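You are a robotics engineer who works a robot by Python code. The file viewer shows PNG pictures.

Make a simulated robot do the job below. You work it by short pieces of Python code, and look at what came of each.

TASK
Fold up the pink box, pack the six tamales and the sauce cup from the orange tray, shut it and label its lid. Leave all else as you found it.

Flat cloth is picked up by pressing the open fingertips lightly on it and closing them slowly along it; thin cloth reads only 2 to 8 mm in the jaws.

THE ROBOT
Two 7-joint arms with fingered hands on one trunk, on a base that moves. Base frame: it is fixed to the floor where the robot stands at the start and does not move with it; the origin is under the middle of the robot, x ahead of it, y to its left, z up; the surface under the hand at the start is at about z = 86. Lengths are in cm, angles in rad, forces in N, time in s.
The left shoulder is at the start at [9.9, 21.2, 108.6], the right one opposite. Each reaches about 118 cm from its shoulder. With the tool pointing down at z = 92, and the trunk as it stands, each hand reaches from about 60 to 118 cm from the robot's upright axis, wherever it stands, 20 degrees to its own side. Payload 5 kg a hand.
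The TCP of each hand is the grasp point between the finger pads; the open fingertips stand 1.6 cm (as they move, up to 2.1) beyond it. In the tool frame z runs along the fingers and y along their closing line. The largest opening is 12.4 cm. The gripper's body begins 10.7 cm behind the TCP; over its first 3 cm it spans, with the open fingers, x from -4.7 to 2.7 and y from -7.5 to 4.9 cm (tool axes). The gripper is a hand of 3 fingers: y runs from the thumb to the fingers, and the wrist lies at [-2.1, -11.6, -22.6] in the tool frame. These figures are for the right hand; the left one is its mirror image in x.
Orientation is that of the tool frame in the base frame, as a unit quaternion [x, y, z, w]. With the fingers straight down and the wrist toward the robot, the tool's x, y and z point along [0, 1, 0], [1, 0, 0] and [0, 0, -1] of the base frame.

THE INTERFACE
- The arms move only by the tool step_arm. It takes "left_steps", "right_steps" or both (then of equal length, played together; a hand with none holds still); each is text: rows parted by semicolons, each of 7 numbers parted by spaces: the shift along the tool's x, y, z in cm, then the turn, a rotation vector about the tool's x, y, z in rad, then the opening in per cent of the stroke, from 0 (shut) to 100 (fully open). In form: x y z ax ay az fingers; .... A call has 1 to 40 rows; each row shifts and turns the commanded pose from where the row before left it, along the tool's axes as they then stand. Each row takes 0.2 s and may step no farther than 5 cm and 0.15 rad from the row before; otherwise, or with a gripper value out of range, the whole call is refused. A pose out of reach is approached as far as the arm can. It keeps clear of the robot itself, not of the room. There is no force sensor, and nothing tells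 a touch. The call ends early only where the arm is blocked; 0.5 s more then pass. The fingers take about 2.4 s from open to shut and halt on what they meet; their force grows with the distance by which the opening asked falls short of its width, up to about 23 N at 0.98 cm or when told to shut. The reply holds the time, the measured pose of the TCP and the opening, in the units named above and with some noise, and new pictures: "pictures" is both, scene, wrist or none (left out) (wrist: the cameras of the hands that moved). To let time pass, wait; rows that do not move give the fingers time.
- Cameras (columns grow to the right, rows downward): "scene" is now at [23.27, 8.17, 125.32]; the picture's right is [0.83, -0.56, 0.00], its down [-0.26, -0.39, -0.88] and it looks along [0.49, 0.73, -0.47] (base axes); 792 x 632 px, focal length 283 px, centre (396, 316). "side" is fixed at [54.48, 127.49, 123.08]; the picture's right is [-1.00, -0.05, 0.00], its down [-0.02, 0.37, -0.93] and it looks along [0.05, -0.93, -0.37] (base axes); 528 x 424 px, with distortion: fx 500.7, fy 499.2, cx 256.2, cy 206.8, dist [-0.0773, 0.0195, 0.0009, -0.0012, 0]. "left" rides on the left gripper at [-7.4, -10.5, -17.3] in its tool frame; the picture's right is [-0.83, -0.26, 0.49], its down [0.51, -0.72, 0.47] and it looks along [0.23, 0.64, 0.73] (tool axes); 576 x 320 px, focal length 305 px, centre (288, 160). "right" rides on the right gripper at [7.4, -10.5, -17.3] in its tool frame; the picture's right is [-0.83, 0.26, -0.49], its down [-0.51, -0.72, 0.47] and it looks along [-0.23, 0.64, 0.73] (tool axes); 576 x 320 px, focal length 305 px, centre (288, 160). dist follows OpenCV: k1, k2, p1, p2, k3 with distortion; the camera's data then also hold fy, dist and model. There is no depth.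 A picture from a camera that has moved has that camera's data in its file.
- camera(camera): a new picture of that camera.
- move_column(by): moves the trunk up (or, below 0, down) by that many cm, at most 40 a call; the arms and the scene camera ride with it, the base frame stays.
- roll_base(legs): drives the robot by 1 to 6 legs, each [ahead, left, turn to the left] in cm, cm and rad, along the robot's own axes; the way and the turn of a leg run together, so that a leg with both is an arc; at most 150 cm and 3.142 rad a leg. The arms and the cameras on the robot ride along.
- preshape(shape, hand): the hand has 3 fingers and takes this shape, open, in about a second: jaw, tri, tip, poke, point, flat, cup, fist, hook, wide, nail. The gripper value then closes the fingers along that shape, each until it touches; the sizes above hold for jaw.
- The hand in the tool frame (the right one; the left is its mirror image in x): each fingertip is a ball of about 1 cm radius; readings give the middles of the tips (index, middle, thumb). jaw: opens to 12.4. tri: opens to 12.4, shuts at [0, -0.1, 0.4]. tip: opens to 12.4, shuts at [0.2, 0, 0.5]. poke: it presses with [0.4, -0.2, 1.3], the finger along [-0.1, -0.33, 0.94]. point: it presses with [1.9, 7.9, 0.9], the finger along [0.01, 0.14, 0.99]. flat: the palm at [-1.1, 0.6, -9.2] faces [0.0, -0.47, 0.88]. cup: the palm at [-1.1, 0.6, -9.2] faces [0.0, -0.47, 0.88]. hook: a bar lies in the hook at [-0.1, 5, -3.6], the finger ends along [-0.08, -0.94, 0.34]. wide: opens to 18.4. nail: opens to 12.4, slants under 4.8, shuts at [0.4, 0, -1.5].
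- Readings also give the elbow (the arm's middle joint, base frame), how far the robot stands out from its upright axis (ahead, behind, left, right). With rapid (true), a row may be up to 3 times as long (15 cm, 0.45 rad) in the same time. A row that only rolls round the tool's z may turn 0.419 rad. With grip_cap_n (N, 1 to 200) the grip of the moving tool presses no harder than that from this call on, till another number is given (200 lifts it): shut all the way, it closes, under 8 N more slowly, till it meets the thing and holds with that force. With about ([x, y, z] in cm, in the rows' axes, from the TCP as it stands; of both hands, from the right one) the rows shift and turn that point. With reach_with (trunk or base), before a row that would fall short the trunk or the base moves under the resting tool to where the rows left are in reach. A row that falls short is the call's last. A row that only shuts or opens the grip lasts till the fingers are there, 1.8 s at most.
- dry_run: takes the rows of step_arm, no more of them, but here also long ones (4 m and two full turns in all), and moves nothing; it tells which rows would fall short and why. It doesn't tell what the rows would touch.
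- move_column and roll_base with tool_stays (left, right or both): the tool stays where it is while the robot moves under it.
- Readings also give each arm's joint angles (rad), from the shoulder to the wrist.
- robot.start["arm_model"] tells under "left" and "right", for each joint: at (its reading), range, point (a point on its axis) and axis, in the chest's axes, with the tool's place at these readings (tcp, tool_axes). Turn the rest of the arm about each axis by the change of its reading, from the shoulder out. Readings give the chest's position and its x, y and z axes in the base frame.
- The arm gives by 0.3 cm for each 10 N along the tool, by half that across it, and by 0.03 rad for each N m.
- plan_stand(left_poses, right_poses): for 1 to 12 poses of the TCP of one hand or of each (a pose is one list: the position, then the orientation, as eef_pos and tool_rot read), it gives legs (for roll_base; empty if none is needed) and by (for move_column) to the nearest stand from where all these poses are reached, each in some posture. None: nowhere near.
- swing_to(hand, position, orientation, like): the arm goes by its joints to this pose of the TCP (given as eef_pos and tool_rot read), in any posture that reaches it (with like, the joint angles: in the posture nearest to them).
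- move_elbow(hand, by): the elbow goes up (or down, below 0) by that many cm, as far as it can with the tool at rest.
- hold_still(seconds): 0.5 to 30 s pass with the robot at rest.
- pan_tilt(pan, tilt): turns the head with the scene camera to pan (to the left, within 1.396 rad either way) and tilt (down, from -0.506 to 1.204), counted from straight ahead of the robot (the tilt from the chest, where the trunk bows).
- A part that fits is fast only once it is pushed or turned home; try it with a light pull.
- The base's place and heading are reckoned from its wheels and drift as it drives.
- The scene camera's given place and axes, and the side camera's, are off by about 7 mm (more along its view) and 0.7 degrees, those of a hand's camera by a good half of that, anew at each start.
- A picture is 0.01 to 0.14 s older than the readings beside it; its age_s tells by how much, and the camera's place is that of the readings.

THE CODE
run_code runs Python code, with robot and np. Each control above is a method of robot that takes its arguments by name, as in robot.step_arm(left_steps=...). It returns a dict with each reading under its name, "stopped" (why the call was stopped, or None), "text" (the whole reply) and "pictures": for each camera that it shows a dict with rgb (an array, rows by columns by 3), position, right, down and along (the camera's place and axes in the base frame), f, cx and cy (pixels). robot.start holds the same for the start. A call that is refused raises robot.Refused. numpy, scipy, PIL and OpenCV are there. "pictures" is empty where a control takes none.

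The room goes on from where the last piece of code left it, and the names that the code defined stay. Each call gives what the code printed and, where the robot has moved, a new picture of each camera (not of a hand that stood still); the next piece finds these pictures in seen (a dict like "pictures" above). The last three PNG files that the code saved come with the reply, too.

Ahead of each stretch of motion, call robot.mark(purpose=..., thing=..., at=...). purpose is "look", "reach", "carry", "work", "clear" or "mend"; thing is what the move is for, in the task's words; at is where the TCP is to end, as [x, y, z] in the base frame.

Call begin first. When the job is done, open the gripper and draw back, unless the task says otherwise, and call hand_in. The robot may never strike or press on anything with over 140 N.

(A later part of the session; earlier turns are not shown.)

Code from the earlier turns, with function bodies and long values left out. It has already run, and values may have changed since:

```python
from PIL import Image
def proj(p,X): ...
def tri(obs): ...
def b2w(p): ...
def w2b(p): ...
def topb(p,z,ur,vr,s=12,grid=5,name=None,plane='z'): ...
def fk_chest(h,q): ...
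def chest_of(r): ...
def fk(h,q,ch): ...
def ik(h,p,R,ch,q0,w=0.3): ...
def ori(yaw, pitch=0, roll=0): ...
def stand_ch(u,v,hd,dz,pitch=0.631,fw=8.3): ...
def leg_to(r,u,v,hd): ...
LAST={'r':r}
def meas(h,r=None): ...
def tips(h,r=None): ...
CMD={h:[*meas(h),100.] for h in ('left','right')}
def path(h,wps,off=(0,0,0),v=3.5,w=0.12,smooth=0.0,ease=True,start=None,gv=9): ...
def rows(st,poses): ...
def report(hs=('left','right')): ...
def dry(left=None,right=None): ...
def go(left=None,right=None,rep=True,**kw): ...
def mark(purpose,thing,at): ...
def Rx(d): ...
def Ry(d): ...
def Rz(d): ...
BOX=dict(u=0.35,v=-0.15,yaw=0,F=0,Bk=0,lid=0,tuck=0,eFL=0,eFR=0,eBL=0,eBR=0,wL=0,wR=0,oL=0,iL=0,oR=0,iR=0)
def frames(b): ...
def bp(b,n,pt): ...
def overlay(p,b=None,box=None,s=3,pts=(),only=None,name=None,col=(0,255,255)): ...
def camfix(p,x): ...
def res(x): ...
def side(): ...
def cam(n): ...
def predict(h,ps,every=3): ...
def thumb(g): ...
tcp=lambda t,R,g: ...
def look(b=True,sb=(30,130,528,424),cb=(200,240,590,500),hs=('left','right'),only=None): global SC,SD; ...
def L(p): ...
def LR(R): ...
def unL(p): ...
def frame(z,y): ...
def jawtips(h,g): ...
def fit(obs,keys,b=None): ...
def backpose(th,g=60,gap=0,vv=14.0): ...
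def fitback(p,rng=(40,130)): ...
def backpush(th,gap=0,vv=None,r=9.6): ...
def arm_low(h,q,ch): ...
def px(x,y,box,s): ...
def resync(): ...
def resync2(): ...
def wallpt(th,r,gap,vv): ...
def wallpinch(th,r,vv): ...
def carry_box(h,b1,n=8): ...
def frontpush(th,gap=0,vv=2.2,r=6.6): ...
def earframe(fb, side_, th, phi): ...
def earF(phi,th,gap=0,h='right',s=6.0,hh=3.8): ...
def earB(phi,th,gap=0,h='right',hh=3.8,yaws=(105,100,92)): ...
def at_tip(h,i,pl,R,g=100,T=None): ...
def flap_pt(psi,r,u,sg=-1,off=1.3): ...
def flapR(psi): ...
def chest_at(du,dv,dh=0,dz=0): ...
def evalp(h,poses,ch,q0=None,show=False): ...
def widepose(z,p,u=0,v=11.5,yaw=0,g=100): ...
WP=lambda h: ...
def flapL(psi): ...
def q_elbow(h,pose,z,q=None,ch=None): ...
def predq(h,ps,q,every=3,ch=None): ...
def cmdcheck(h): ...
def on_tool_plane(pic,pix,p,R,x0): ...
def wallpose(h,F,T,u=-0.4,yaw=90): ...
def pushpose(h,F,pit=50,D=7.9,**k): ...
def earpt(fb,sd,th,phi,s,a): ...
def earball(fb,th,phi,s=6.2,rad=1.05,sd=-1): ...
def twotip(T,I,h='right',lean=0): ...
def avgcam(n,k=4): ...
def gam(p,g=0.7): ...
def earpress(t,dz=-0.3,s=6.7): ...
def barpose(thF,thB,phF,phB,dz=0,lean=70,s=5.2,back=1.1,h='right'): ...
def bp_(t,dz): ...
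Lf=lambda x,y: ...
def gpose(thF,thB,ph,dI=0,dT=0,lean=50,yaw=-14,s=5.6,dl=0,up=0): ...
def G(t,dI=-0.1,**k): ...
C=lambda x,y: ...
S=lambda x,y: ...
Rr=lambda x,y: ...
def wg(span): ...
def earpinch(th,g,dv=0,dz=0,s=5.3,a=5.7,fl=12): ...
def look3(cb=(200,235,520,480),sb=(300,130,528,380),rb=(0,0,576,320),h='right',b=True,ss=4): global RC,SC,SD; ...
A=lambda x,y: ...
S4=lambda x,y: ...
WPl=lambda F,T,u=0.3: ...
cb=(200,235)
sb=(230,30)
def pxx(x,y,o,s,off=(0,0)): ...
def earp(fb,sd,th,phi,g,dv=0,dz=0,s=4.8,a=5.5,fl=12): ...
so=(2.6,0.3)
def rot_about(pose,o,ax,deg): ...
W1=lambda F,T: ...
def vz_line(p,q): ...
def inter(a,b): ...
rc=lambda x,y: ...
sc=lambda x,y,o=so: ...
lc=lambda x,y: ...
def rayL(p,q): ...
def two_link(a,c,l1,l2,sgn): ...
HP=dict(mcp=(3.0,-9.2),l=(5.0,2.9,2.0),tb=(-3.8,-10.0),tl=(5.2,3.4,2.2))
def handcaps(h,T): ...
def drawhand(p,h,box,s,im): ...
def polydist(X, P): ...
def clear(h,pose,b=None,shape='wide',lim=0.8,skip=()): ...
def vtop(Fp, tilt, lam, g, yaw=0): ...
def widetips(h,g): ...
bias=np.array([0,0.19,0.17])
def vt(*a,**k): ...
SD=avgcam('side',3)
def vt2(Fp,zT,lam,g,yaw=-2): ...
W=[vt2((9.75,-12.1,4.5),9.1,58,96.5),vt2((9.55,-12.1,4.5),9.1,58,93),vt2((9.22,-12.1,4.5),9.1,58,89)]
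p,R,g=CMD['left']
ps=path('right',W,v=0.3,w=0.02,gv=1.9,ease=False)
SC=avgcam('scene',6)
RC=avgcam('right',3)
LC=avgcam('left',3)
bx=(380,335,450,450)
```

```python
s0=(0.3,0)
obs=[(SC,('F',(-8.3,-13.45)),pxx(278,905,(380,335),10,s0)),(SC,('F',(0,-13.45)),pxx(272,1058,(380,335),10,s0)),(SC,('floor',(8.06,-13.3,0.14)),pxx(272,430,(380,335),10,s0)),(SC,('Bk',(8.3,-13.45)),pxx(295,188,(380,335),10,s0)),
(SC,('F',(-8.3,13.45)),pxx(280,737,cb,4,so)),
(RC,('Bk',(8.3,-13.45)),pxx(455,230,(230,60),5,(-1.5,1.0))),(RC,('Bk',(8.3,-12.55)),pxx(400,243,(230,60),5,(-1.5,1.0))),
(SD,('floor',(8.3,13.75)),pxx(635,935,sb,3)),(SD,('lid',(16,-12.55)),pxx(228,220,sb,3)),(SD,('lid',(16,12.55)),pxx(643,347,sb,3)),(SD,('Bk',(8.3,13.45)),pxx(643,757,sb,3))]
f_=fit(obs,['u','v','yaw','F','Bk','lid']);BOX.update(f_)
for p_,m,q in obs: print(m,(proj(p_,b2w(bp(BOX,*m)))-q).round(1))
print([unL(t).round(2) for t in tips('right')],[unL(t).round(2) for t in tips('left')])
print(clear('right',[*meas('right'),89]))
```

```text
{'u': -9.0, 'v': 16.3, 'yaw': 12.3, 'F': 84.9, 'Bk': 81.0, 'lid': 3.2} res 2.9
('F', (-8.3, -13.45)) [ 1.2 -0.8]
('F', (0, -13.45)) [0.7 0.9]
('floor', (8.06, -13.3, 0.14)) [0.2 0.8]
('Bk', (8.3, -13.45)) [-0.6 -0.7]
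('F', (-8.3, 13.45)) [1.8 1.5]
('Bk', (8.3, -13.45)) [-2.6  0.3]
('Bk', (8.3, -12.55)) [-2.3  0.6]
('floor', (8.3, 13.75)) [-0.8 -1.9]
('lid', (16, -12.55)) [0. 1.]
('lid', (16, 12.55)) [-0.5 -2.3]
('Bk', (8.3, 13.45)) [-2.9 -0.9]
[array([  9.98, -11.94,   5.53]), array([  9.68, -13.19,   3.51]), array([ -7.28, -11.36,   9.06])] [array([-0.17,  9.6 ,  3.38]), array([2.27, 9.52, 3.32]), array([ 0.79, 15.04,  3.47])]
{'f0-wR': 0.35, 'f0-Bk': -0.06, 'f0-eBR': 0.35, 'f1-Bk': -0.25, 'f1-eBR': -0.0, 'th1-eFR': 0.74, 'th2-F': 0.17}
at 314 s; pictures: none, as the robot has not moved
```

```python
BOX.update(F=84,Bk=82,lid=1.5)
Fp=(9.9,-12.45,4.5)
W=[vt2(Fp,10.3,58,95,yaw=-1),vt2(Fp,10.3,60,100,yaw=4),vt2(Fp,9.8,62,100,yaw=8.5)]
ps=path('right',W,v=1.5,w=0.04,gv=5,smooth=0.3)
W2=[vt2(Fp,7.0,65,100,yaw=8.5),vt2(Fp,5.4,66,100,yaw=7.5),vt2(Fp,5.4,66,100,yaw=4.2)]
ps2=path('right',W2,v=1.5,w=0.05,smooth=0.3,start=ps[-1])
for q_ in ps+ps2: print([unL(q_[0]-bias+q_[1]@t).round(1).tolist() for t in widetips('right',q_[2])],clear('right',[q_[0]-bias,q_[1],q_[2]],lim=0.5))
predict('right',ps+ps2)
mark('mend','pink box: front wall, at its right edge',W2[-1][0])
r=go(right=ps)
if r['right_gripper_width']<18.1: r=go(right=[list(CMD['right'])])
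go(right=ps2);print([unL(t).round(2) for t in tips('right')])
SC=avgcam('scene',4);RC=avgcam('right',2);SD=avgcam('side',2)
bx=(370,335,470,450);overlay(gam(SC,0.6),BOX,bx,9,tips('right'),name='a.png')
overlay(gam(RC,0.55),BOX,None,2,tips('right'),name='b.png')
```

```text
[[10.0, -11.7, 5.5], [9.5, -13.0, 3.5], [-8.1, -11.7, 9.4]] {'f0-wR': 0.34, 'f0-Bk': -0.06, 'f0-eBR': 0.4, 'f1-Bk': -0.29, 'f1-eBR': -0.07, 'th2-F': 0.26}
[[10.1, -11.8, 5.5], [9.6, -13.1, 3.5], [-8.4, -11.9, 10.0]] {'f0-wR': 0.34, 'f0-Bk': 0.04, 'f1-Bk': -0.24, 'f1-eBR': -0.05}
[[10.2, -11.8, 5.5], [9.6, -13.1, 3.5], [-8.8, -12.4, 10.3]] {'f0-wR': 0.37, 'f0-Bk': 0.07, 'f1-Bk': -0.2, 'f1-eBR': -0.01}
[[10.1, -11.8, 5.5], [9.6, -13.1, 3.5], [-9.2, -13.1, 10.3]] {'f0-wR': 0.44, 'f0-Bk': 0.04, 'f1-Bk': -0.17, 'f1-eBR': 0.02}
[[10.1, -11.8, 5.5], [9.7, -13.1, 3.5], [-9.5, -13.8, 10.3]] {'f0-Bk': 0.03, 'f1-Bk': -0.12, 'f1-eBR': 0.07}
[[10.1, -11.8, 5.5], [9.7, -13.1, 3.5], [-9.5, -14.5, 10.0]] {'f0-Bk': -0.01, 'f1-Bk': -0.1, 'f1-eBR': 0.1}
[[10.1, -11.8, 5.6], [9.7, -13.1, 3.4], [-9.5, -15.0, 9.9]] {'f0-Bk': -0.03, 'f1-Bk': -0.08, 'f1-eBR': 0.12}
[[10.1, -11.8, 5.6], [9.7, -13.1, 3.4], [-9.5, -15.2, 9.8]] {'f0-Bk': -0.05, 'f1-Bk': -0.08, 'f1-eBR': 0.13}
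[[10.1, -11.8, 5.6], [9.8, -13.0, 3.4], [-9.6, -15.2, 9.5]] {'f0-Bk': -0.05, 'f1-Bk': -0.05, 'f1-eBR': 0.16}
[[10.0, -11.9, 5.6], [9.8, -13.0, 3.4], [-9.7, -15.3, 8.9]] {'f0-Bk': -0.07, 'f1-Bk': -0.01, 'f1-eBR': 0.2}
[[10.0, -11.9, 5.6], [9.8, -13.0, 3.4], [-9.9, -15.3, 8.0]] {'f0-Bk': -0.12, 'f0-eBR': 0.45, 'f1-Bk': 0.04, 'f1-eBR': 0.25}
[[9.9, -11.9, 5.6], [9.9, -13.0, 3.4], [-10.0, -15.3, 7.1]] {'f0-Bk': -0.18, 'f0-eBR': 0.36, 'f1-Bk': 0.07, 'f1-eBR': 0.28}
[[9.9, -11.9, 5.6], [9.9, -13.0, 3.4], [-10.1, -15.2, 6.2]] {'f0-Bk': -0.22, 'f0-eBR': 0.27, 'f1-Bk': 0.11, 'f1-eBR': 0.32, 'wrist-iR': 0.42}
[[9.9, -11.9, 5.7], [10.0, -12.9, 3.4], [-10.2, -14.8, 5.4]] {'f0-Bk': -0.26, 'f0-eBR': 0.18, 'f1-Bk': 0.14, 'f1-eBR': 0.34, 'palm-iR': 0.22, 'wrist-iR': -0.19}
[[9.9, -12.0, 5.6], [9.9, -12.9, 3.4], [-10.3, -14.2, 5.4]] {'f0-Bk': -0.24, 'f0-eBR': 0.15, 'f1-Bk': 0.13, 'f1-eBR': 0.31, 'th1-eFR': 0.34, 'th2-F': 0.37, 'th2-eFR': 0.31, 'palm-iR': 0.36, 'wrist-iR': -0.07}
[[9.9, -11.9, 5.6], [9.9, -13.0, 3.4], [-10.3, -13.8, 5.4]] {'f0-Bk': -0.24, 'f0-eBR': 0.13, 'f1-Bk': 0.11, 'f1-eBR': 0.3, 'th1-F': 0.4, 'th1-eFR': 0.07, 'th2-F': 0.12, 'th2-eFR': 0.06, 'palm-iR': 0.45, 'wrist-iR': -0.01}
0 [-5.8  5.7  6.8] [ 1.23  0.74 -1.24  2.08  0.91 -0.67  1.56] e 0.00 m 0.44 bulb,elb,wr [-15. -29.  18.] [-28. -56.  18.] [-11. -16.  19.]
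3 [-6.5  5.5  6.9] [ 1.26  0.75 -1.27  2.05  1.06 -0.64  1.45] e 0.00 m 0.46 bulb,elb,wr [-14. -30.  19.] [-28. -57.  19.] [ -9. -16.  19.]
6 [-6.6  4.7  6.6] [ 1.28  0.77 -1.3   2.01  1.28 -0.56  1.21] e 0.00 m 0.51 bulb,elb,wr [-13. -31.  18.] [-28. -57.  20.] [ -8. -18.  18.]
9 [-6.6  4.5  6.2] [ 1.26  0.78 -1.3   2.    1.3  -0.49  1.13] e 0.00 m 0.51 bulb,elb,wr [-14. -31.  17.] [-29. -58.  20.] [ -8. -19.  17.]
12 [-6.8  4.6  4.9] [ 1.19  0.78 -1.3   1.99  1.27 -0.33  1.03] e 0.00 m 0.52 bulb,elb,wr [-16. -32.  14.] [-31. -58.  18.] [-10. -19.  13.]
15 [-6.9  5.3  4.5] [ 1.05  0.75 -1.18  2.02  1.03 -0.36  1.18] e 0.00 m 0.50 bulb,elb,wr [-18. -31.  12.] [-33. -57.  14.] [-12. -19.  12.]
right tcp [-6.66  4.5   6.34] err [-0.07 -0.05 -0.27] rot err [-0.03  0.2  -0.2 ] w 18.34 elbow [-28. -58.  20.] q [ 1.29  0.77 -1.31  2.    1.31 -0.54  1.18]
   tips [[3.47, 6.8, 5.52], [3.28, 5.72, 3.23], [-15.18, -0.6, 9.67]]
right tcp [-6.76  5.24  4.41] err [ 0.13 -0.04 -0.11] rot err [0.02 0.06 0.12] w 18.34 elbow [-33. -57.  15.] q [ 1.07  0.76 -1.2   2.01  1.03 -0.34  1.19]
   tips [[3.35, 6.71, 5.6], [3.65, 5.94, 3.37], [-16.08, 0.56, 5.37]]
[array([ 10.02, -11.96,   5.6 ]), array([ 10.15, -12.78,   3.37]), array([-10.27, -13.84,   5.37])]
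at 318 s; pictures: scene, right, side, a.png, b.png
```

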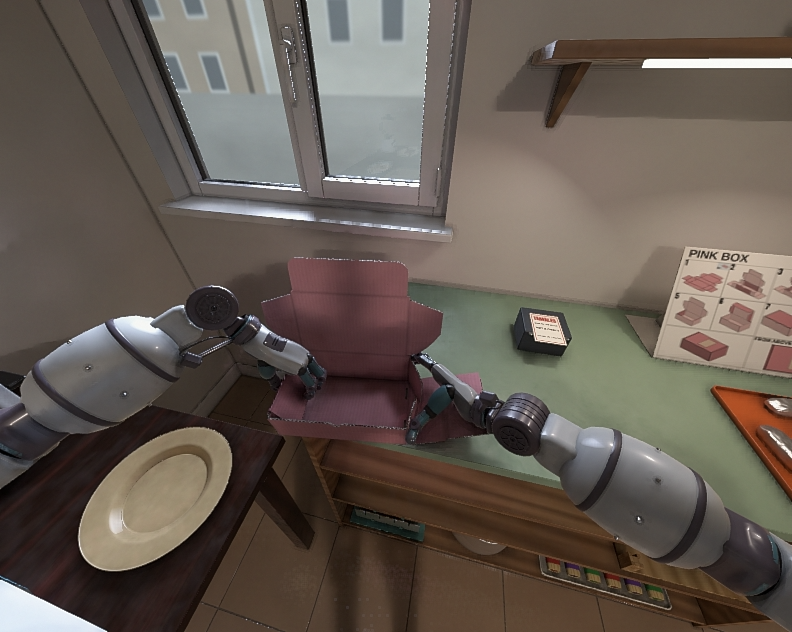

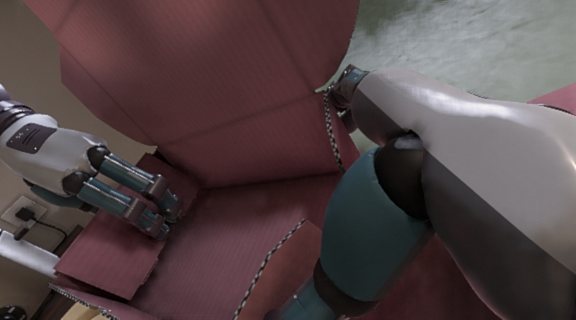

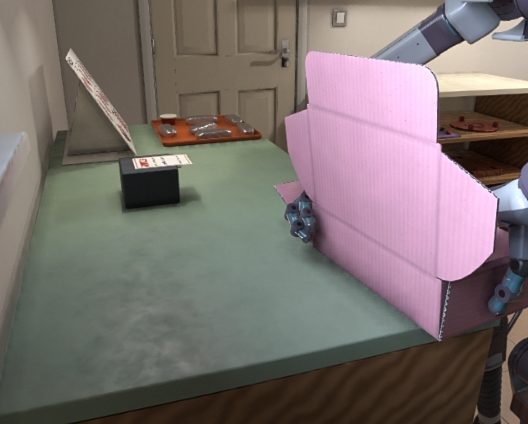

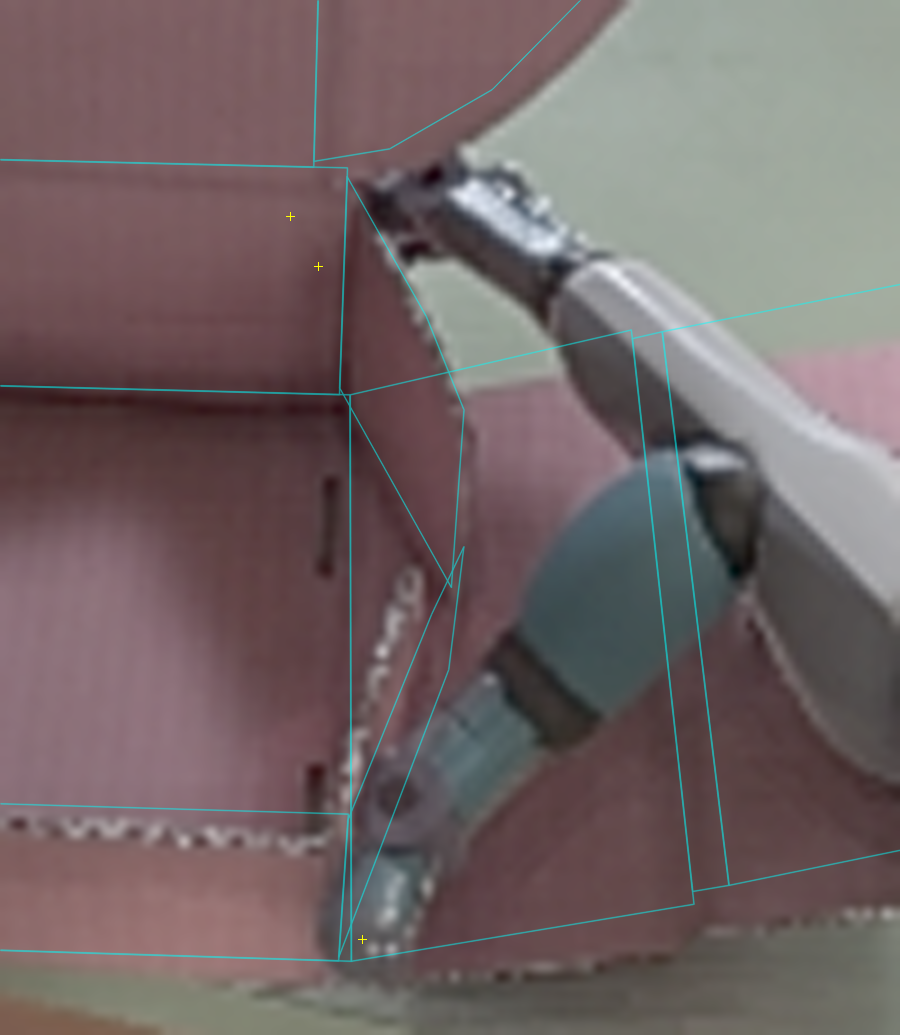

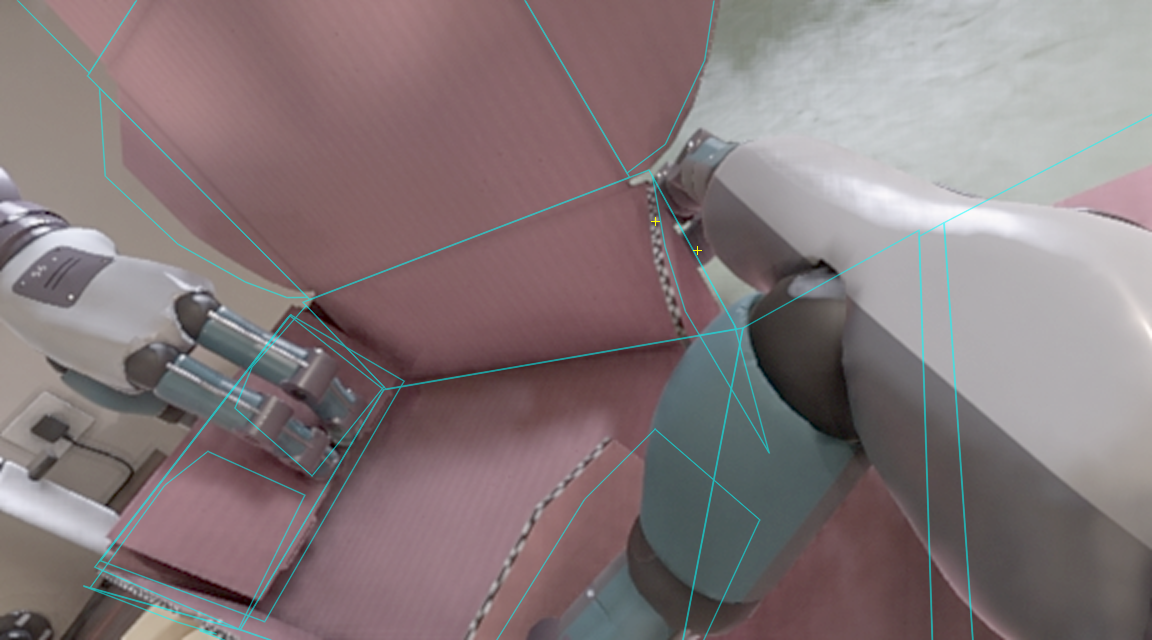

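```python
o9=(370,335)
obs=[(SC,('F',(-8.3,-13.45)),pxx(335,843,o9,9,s0)),(SC,('floor',(8.06,-13.3,0.14)),pxx(343,410,o9,9,s0)),(SC,('Bk',(8.3,-13.45)),pxx(365,185,o9,9,s0)),(SC,('eFR',(-6.6,-7.7)),pxx(412,570,o9,9,s0)),
(SC,('F',(-8.3,13.45)),(268.8-so[0],418.3)),
(RC,('Bk',(8.3,-13.45)),pxx(652,177,(0,0),2,(-1.5,1.0))),(RC,('Bk',(8.3,-12.55)),pxx(628,184,(0,0),2,(-1.5,1.0))),(RC,('eFR',(-6.6,-7.7)),pxx(611,438,(0,0),2,(-1.5,1.0))),
(SD,('floor',(8.3,13.75)),(440.5,341)),(SD,('lid',(16,-12.55)),(307.5,104.5)),(SD,('lid',(16,12.55)),(441,144.5))]
B0=dict(BOX);f_=fit(obs,['u','v','yaw','F','Bk','eFR']);BOX.update(f_)
for p_,m,q in obs: print(m,(proj(p_,b2w(bp(BOX,*m)))-q).round(1))
print([unL(t).round(2) for t in tips('right')],[unL(t).round(2) for t in tips('left')])
print(clear('right',[*meas('right'),100]))
overlay(gam(SC,0.6),BOX,(250,330,470,450),6,tips('right'),name='a.png')
overlay(SD,BOX,(250,30,528,380),3,tips('right'),name='b.png')
overlay(gam(RC,0.55),BOX,None,2,tips('right'),name='c.png')
```

```text
{'u': -9.2, 'v': 16.3, 'yaw': 10.9, 'F': 84.3, 'Bk': 81.8, 'eFR': 77.9} res 2.7
('F', (-8.3, -13.45)) [ 0.4 -1. ]
('floor', (8.06, -13.3, 0.14)) [-0.1 -0. ]
('Bk', (8.3, -13.45)) [-1.  -0.4]
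('eFR', (-6.6, -7.7)) [ 0.3 -2.1]
('F', (-8.3, 13.45)) [1.5 1.6]
('Bk', (8.3, -13.45)) [-2.7  0.4]
('Bk', (8.3, -12.55)) [-0.5  0.5]
('eFR', (-6.6, -7.7)) [-0.   0.4]
('floor', (8.3, 13.75)) [-1.7 -1.9]
('lid', (16, -12.55)) [-0.7 -0.8]
('lid', (16, 12.55)) [-1.  -1.6]
[array([ 10.49, -11.76,   5.6 ]), array([ 10.64, -12.57,   3.37]), array([ -9.75, -14.12,   5.37])] [array([-0.15,  9.45,  3.48]), array([2.16, 9.28, 3.33]), array([ 0.57, 15.03,  3.48])]
{'f0-Bk': 0.35, 'f0-eBR': 0.72, 'f1-Bk': 0.74, 'th1-F': 0.7, 'th1-eFR': 0.16, 'th2-F': -0.11, 'th2-eFR': -0.16, 'palm-iR': 0.49, 'wrist-iR': 0.03}
at 318 s; pictures: a.png, b.png, c.png
```

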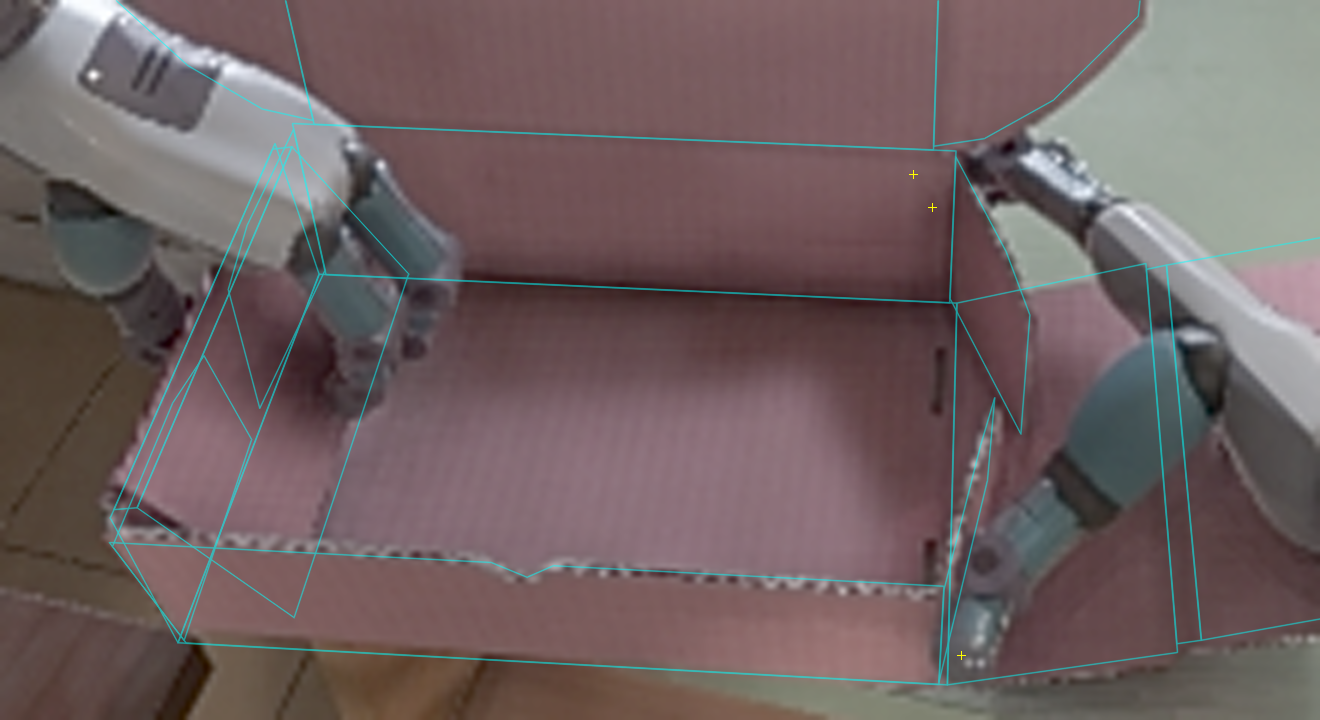

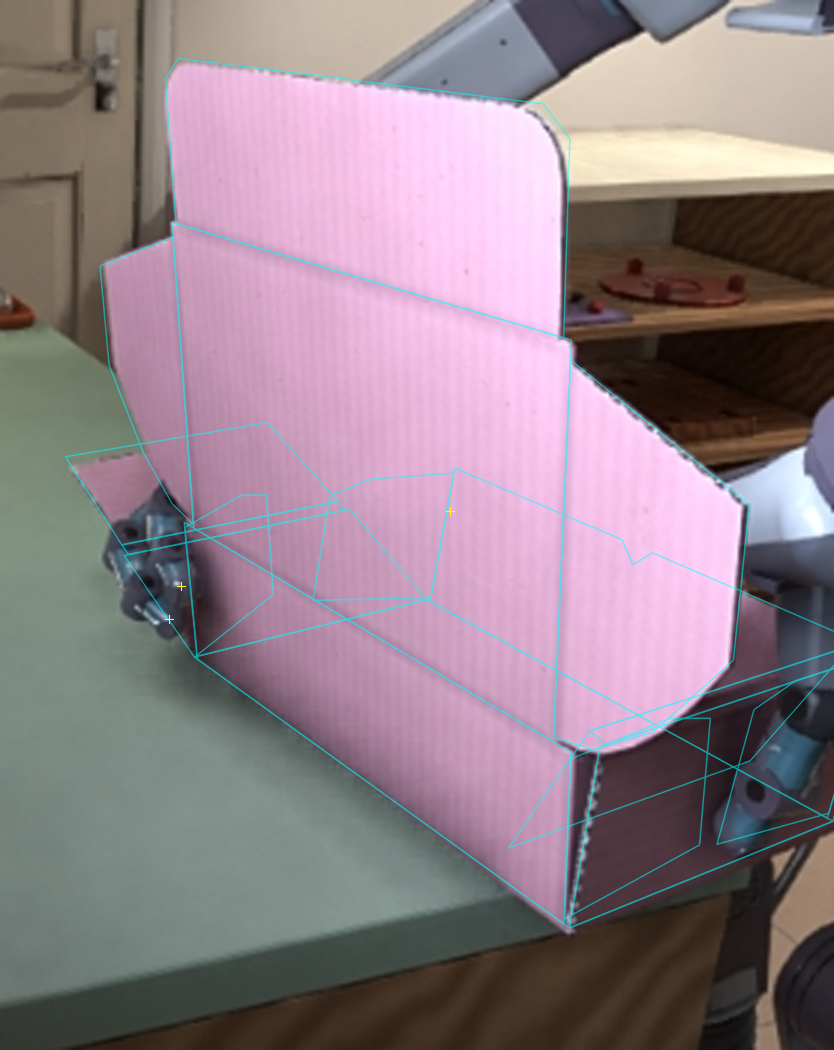

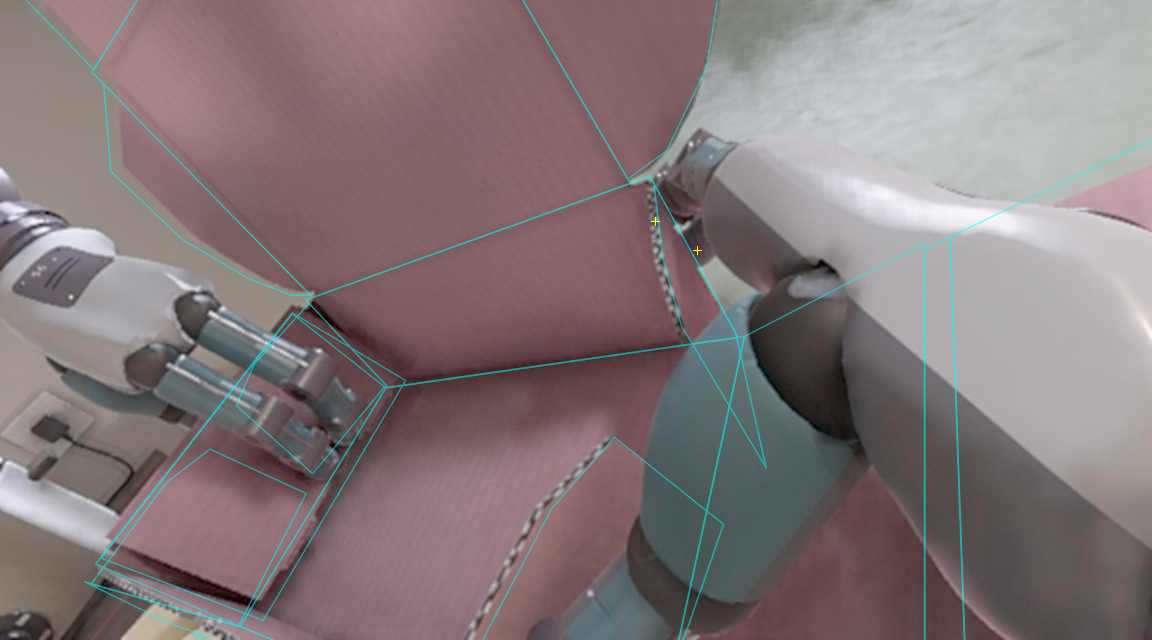

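```python
from scipy.optimize import least_squares
def vt3(Fp,Tvz,lam,g):
    def res(x):
        q_=vtop(Fp,x[0],lam,g,x[1]);return unL(q_[0]+q_[1]@widetips('right',g)[2])[1:]-np.array(Tvz)
    x=least_squares(res,[3,3]).x;q_=vtop(Fp,x[0],lam,g,x[1]);q_[0]=q_[0]+np.array([0,0.05,0.12]);return q_
W=[vt3((10.1,-12.15,4.5),(-14.0,5.4),65,100),vt3((10.05,-12.1,4.5),(-13.45,5.4),65,100)]
W2=[vt3((9.7,-12.0,4.5),(-13.25,5.4),65,95.5),vt3((9.2,-11.9,4.5),(-13.0,5.4),65,90)]
for q_ in W+W2: print([unL(q_[0]+q_[1]@t).round(2).tolist() for t in widetips('right',q_[2])])
mark('work','pink box: both long walls upright',W2[-1][0])
ps=path('right',W,v=0.3,w=0.02,ease=False);ps+=path('right',W2,v=0.3,w=0.02,gv=1.8,ease=False,start=ps[-1]);print(len(ps))
go(right=ps+[ps[-1]]*2);report(('left',));print([unL(t).round(2) for t in tips('right')])
BOX.update(F=91,Bk=91,lid=0)
look3(sb=(230,30,528,380),ss=3)
```

```text
[[10.08, -11.58, 5.73], [10.14, -12.62, 3.51], [-10.08, -13.95, 5.52]]
[[10.04, -11.53, 5.73], [10.08, -12.57, 3.51], [-10.17, -13.4, 5.52]]
[[9.69, -11.43, 5.73], [9.73, -12.47, 3.51], [-9.71, -13.2, 5.52]]
[[9.19, -11.33, 5.73], [9.22, -12.37, 3.51], [-9.21, -12.95, 5.52]]
9
right tcp [-6.98  4.8   4.75] err [ 0.02 -0.07 -0.14] rot err [-0.11  0.13  0.16] w 17.33 elbow [-34. -57.  14.] q [ 1.02  0.76 -1.14  2.04  0.94 -0.39  1.25]
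   tips [[2.48, 6.46, 5.71], [2.73, 5.4, 3.49], [-15.88, 1.01, 5.59]]
left tcp [-10.86  28.46   3.82] err [0.05 0.14 0.07] rot err [-0.11  0.01 -0.06] w 3.86 elbow [-52.  57.  19.] q [ 0.46  1.05 -0.1   2.04  1.59 -1.36 -0.89]
   tips [[-11.11, 25.49, 3.36], [-8.81, 25.8, 3.33], [-11.44, 31.45, 3.34]]
[array([  9.58, -11.84,   5.71]), array([  9.63, -12.92,   3.49]), array([ -9.47, -13.71,   5.59])]
at 321 s; pictures: scene, right, side, a.png, b.png, c.png
```

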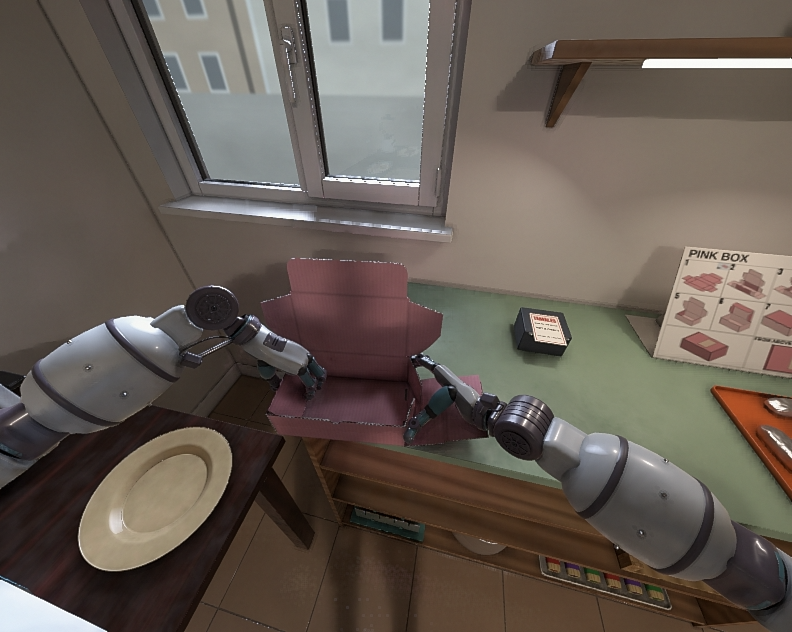

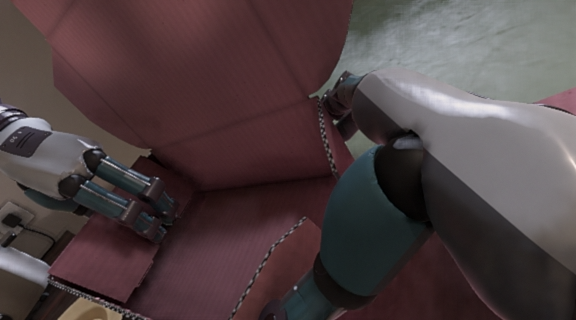

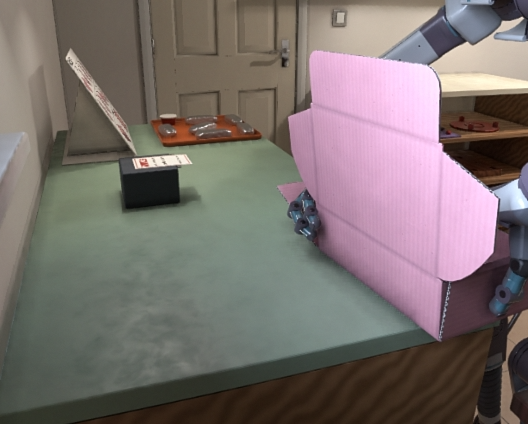

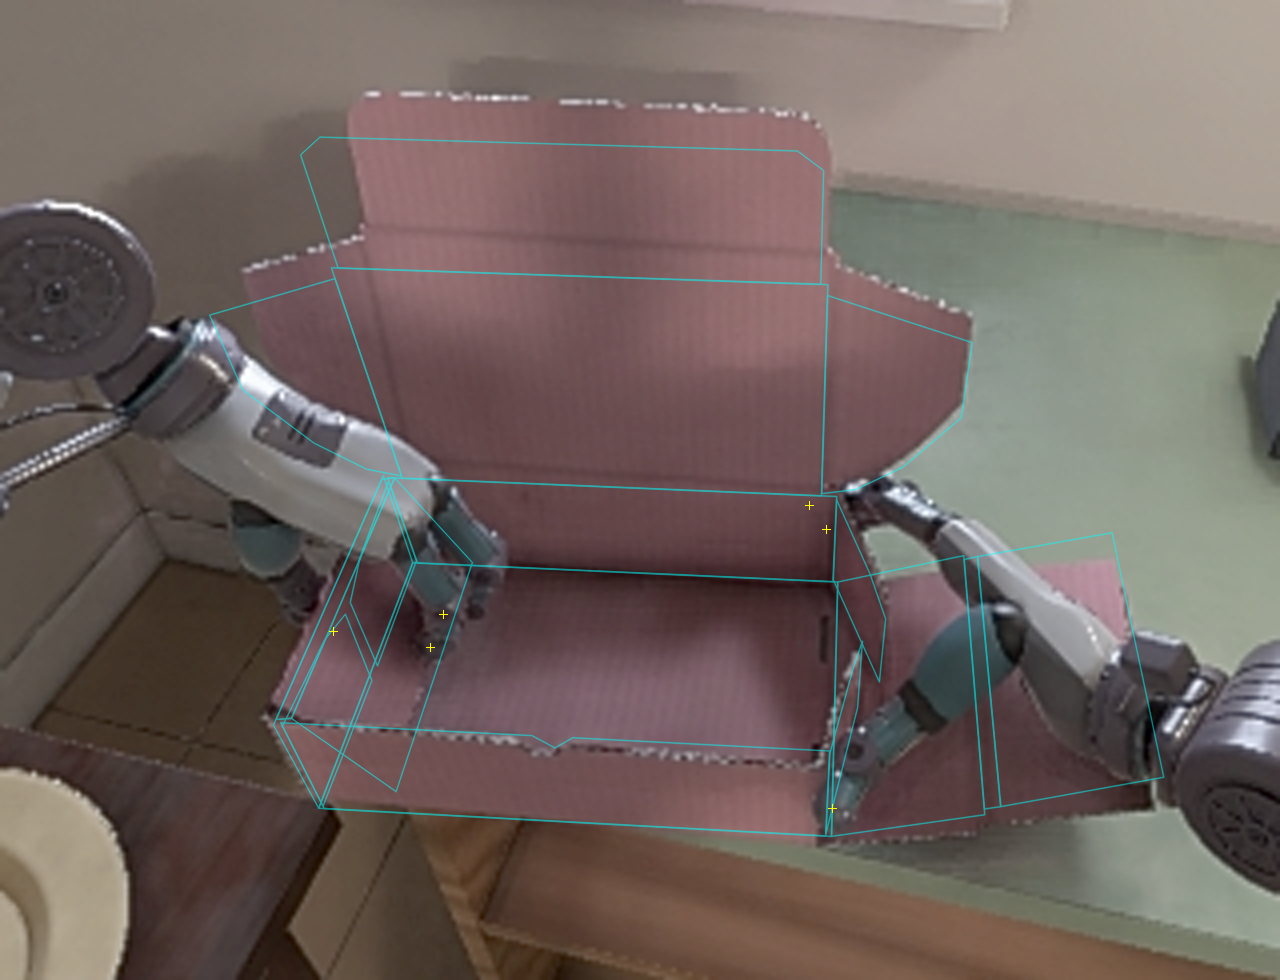

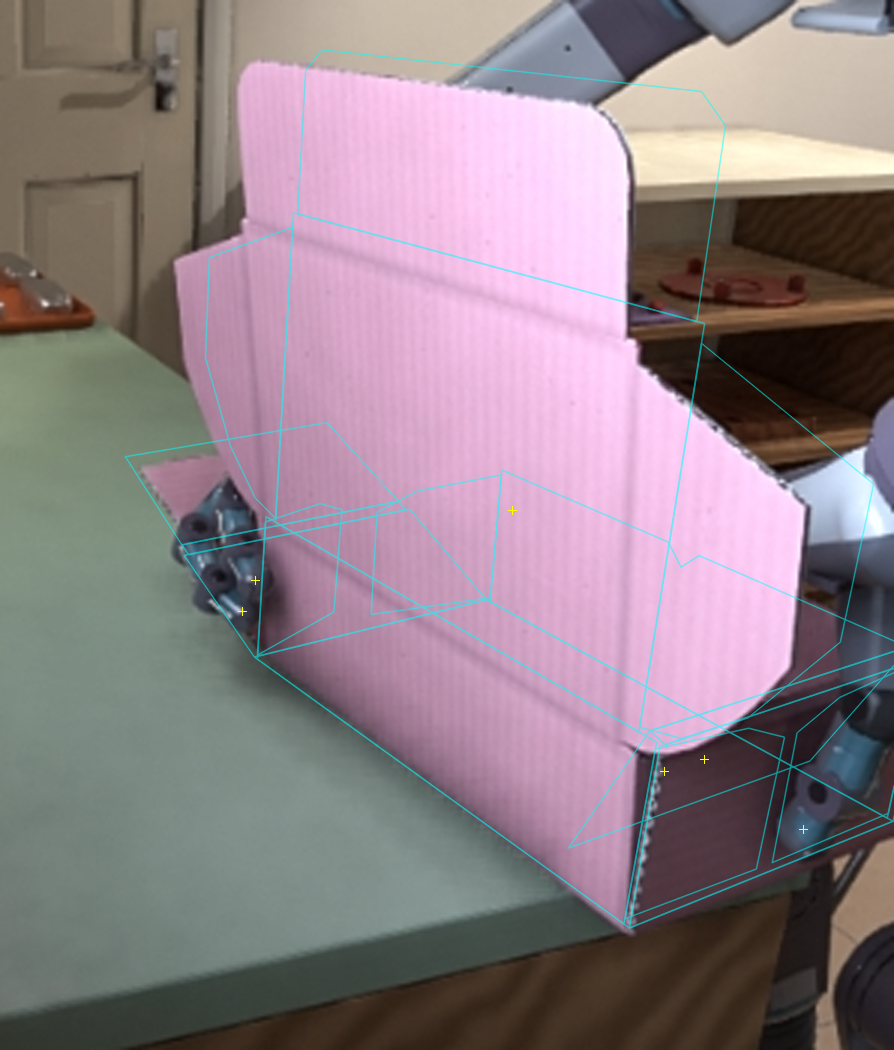

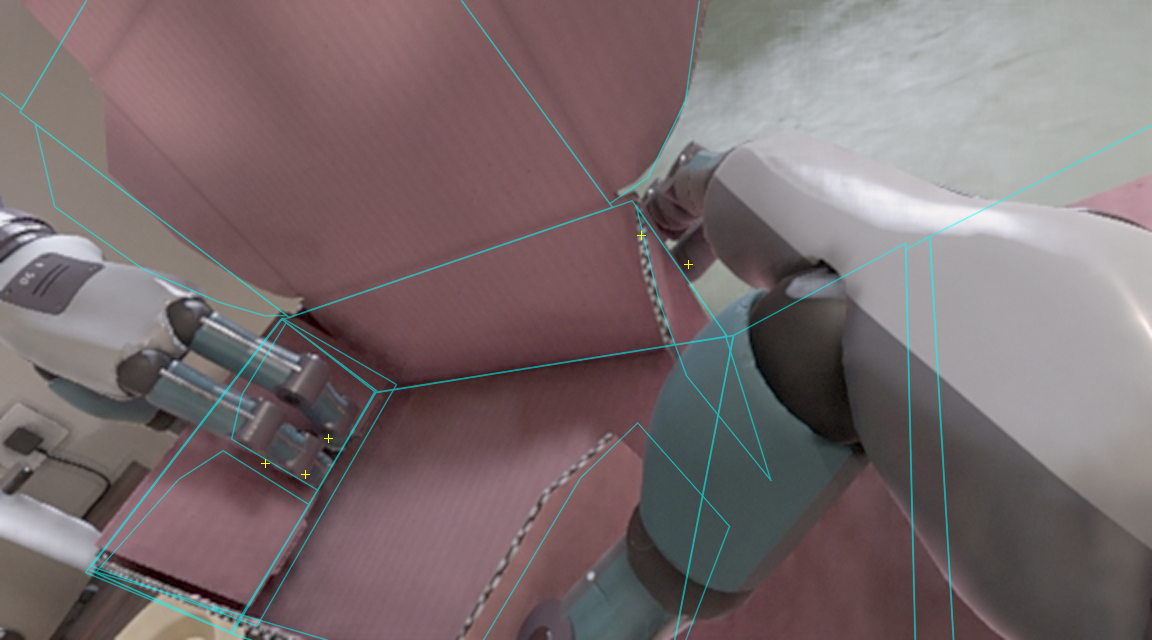

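```python
print(LAST['r']['right_fingertips'],LAST['r']['left_fingertips'],CMD['left'][2],CMD['right'][2])
SC=avgcam('scene',4);RC=avgcam('right',4);LC=avgcam('left',4);SD=avgcam('side',4)
a=overlay(gam(SC,0.6),None,(380,345,460,450),8,tips('right'));b=overlay(gam(SD,0.7),None,(270,165,350,270),8,tips('right'));Image.fromarray(np.hstack([a,b])).save('a.png')
overlay(gam(RC,0.5),None,(30,120,380,320),4,name='b.png')
overlay(gam(LC,0.5),None,(100,0,440,320),4,name='c.png')
```

```text
[[0.81, 9.53, -1.28], [-1.66, 9.58, -1.32], [-0.12, -9.59, -1.48]] [[-0.88, 2.85, 0.47], [1.43, 3.03, 0.5], [0.07, -3.05, 0.47]] 31 90.0
at 321 s; pictures: a.png, b.png, c.png
```

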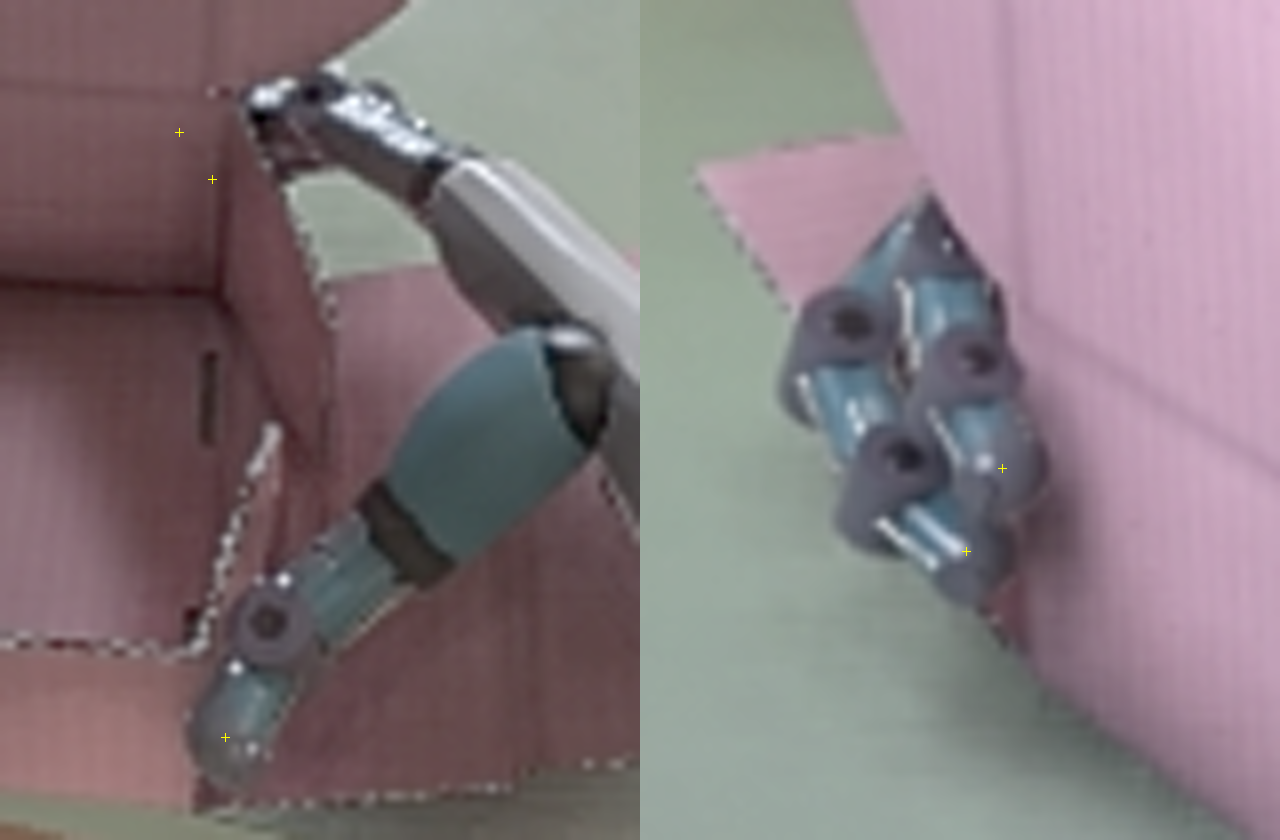

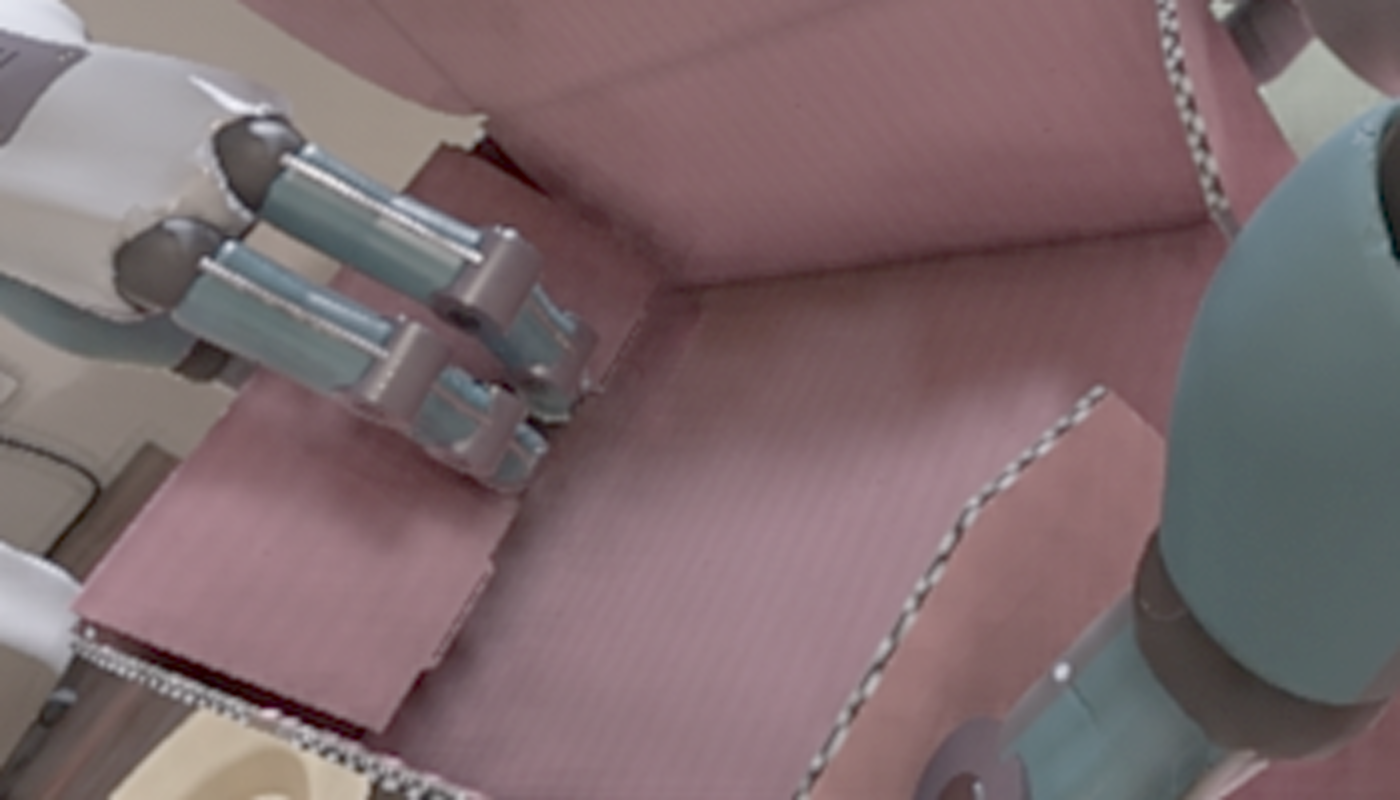

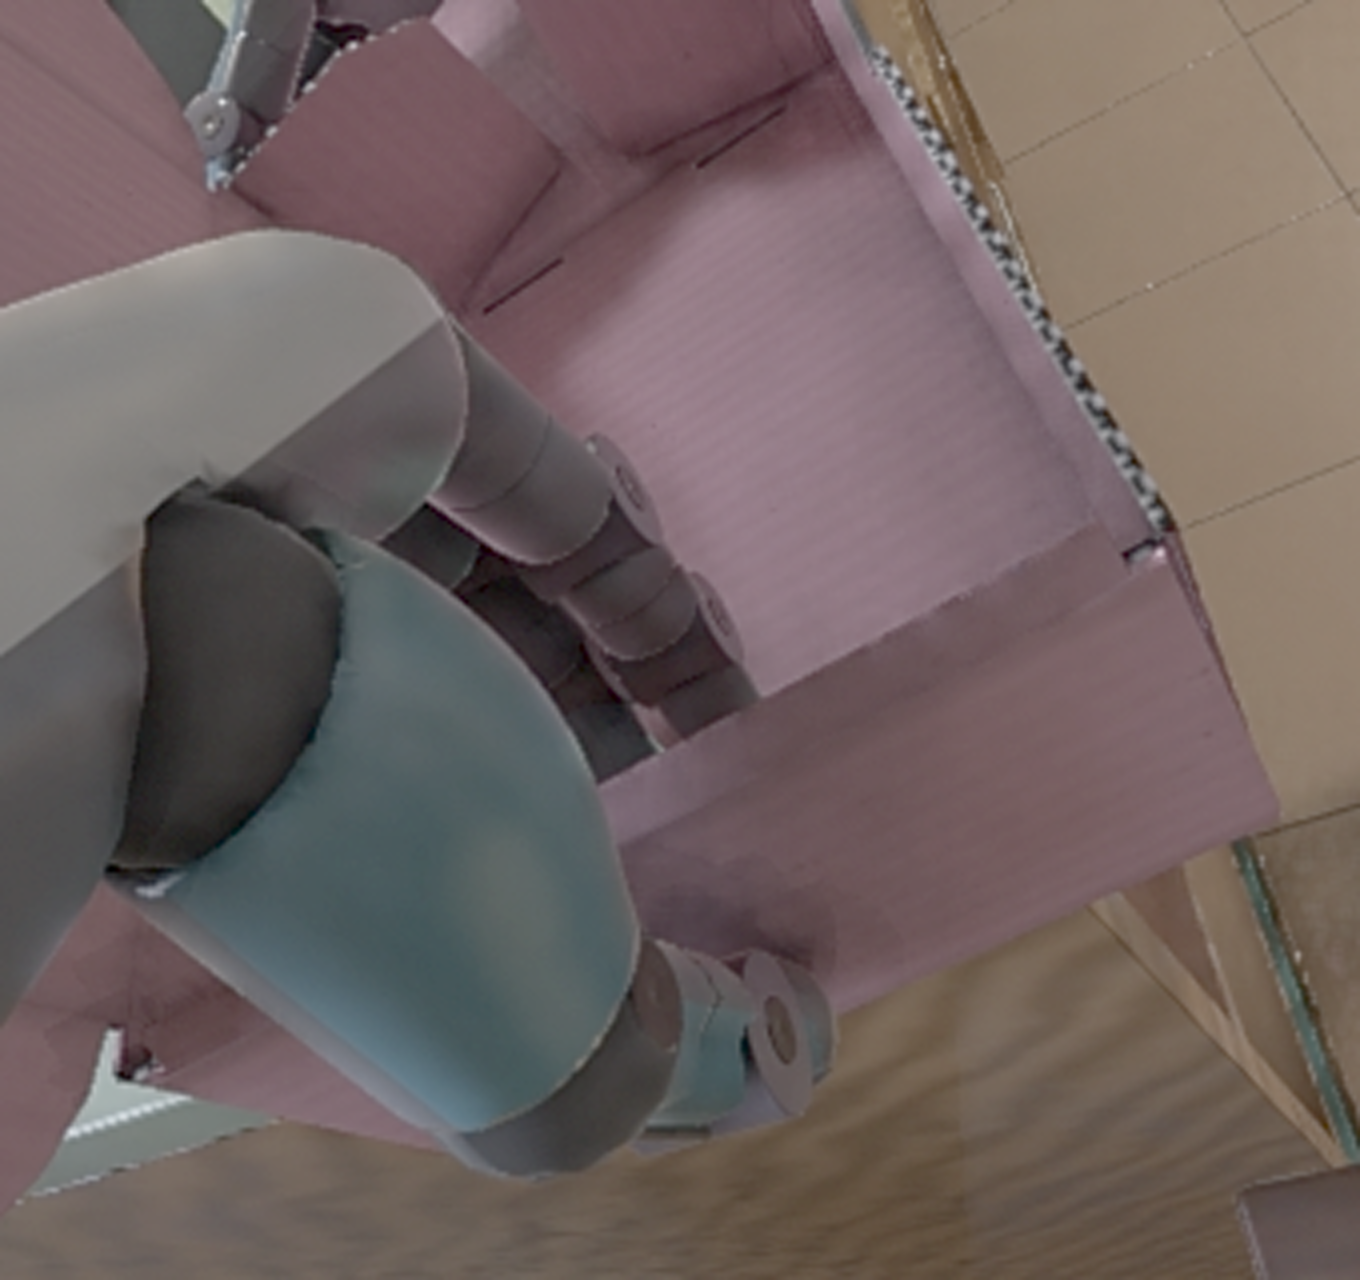

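```python
p,R,g=CMD['right'];ey=LR(np.eye(3))[:,1]
go(right=[[p+ey*0.1,R,87],[p+ey*0.1-R[:,2]*0.15,R,84],[p+ey*0.1-R[:,2]*0.15,R,84],[p+ey*0.1-R[:,2]*0.15,R,84]]);report(('left',));print([unL(t).round(2) for t in tips('right')],LAST['r']['right_fingertips'])
look3(sb=(230,30,528,380),ss=3)
```

```text
right tcp [-6.94  4.76  4.88] err [ 0.04 -0.08 -0.08] rot err [-0.07  0.08  0.24] w 17.13 elbow [-34. -58.  14.] q [ 1.03  0.76 -1.15  2.04  0.95 -0.39  1.25]
   tips [[2.23, 6.46, 5.82], [2.45, 5.56, 3.63], [-15.86, 1.07, 5.7]]
left tcp [-10.86  28.48   3.82] err [0.04 0.17 0.07] rot err [-0.11  0.01 -0.06] w 3.93 elbow [-52.  57.  19.] q [ 0.46  1.05 -0.1   2.04  1.59 -1.36 -0.89]
   tips [[-11.07, 25.41, 3.38], [-8.82, 25.83, 3.33], [-11.47, 31.5, 3.37]]
[array([  9.34, -11.79,   5.82]), array([  9.38, -12.72,   3.63]), array([ -9.44, -13.66,   5.7 ])] [[0.82, 9.27, -1.17], [-1.56, 9.32, -1.08], [-0.07, -9.58, -1.37]]
at 322 s; pictures: scene, side, a.png, b.png, c.png
```

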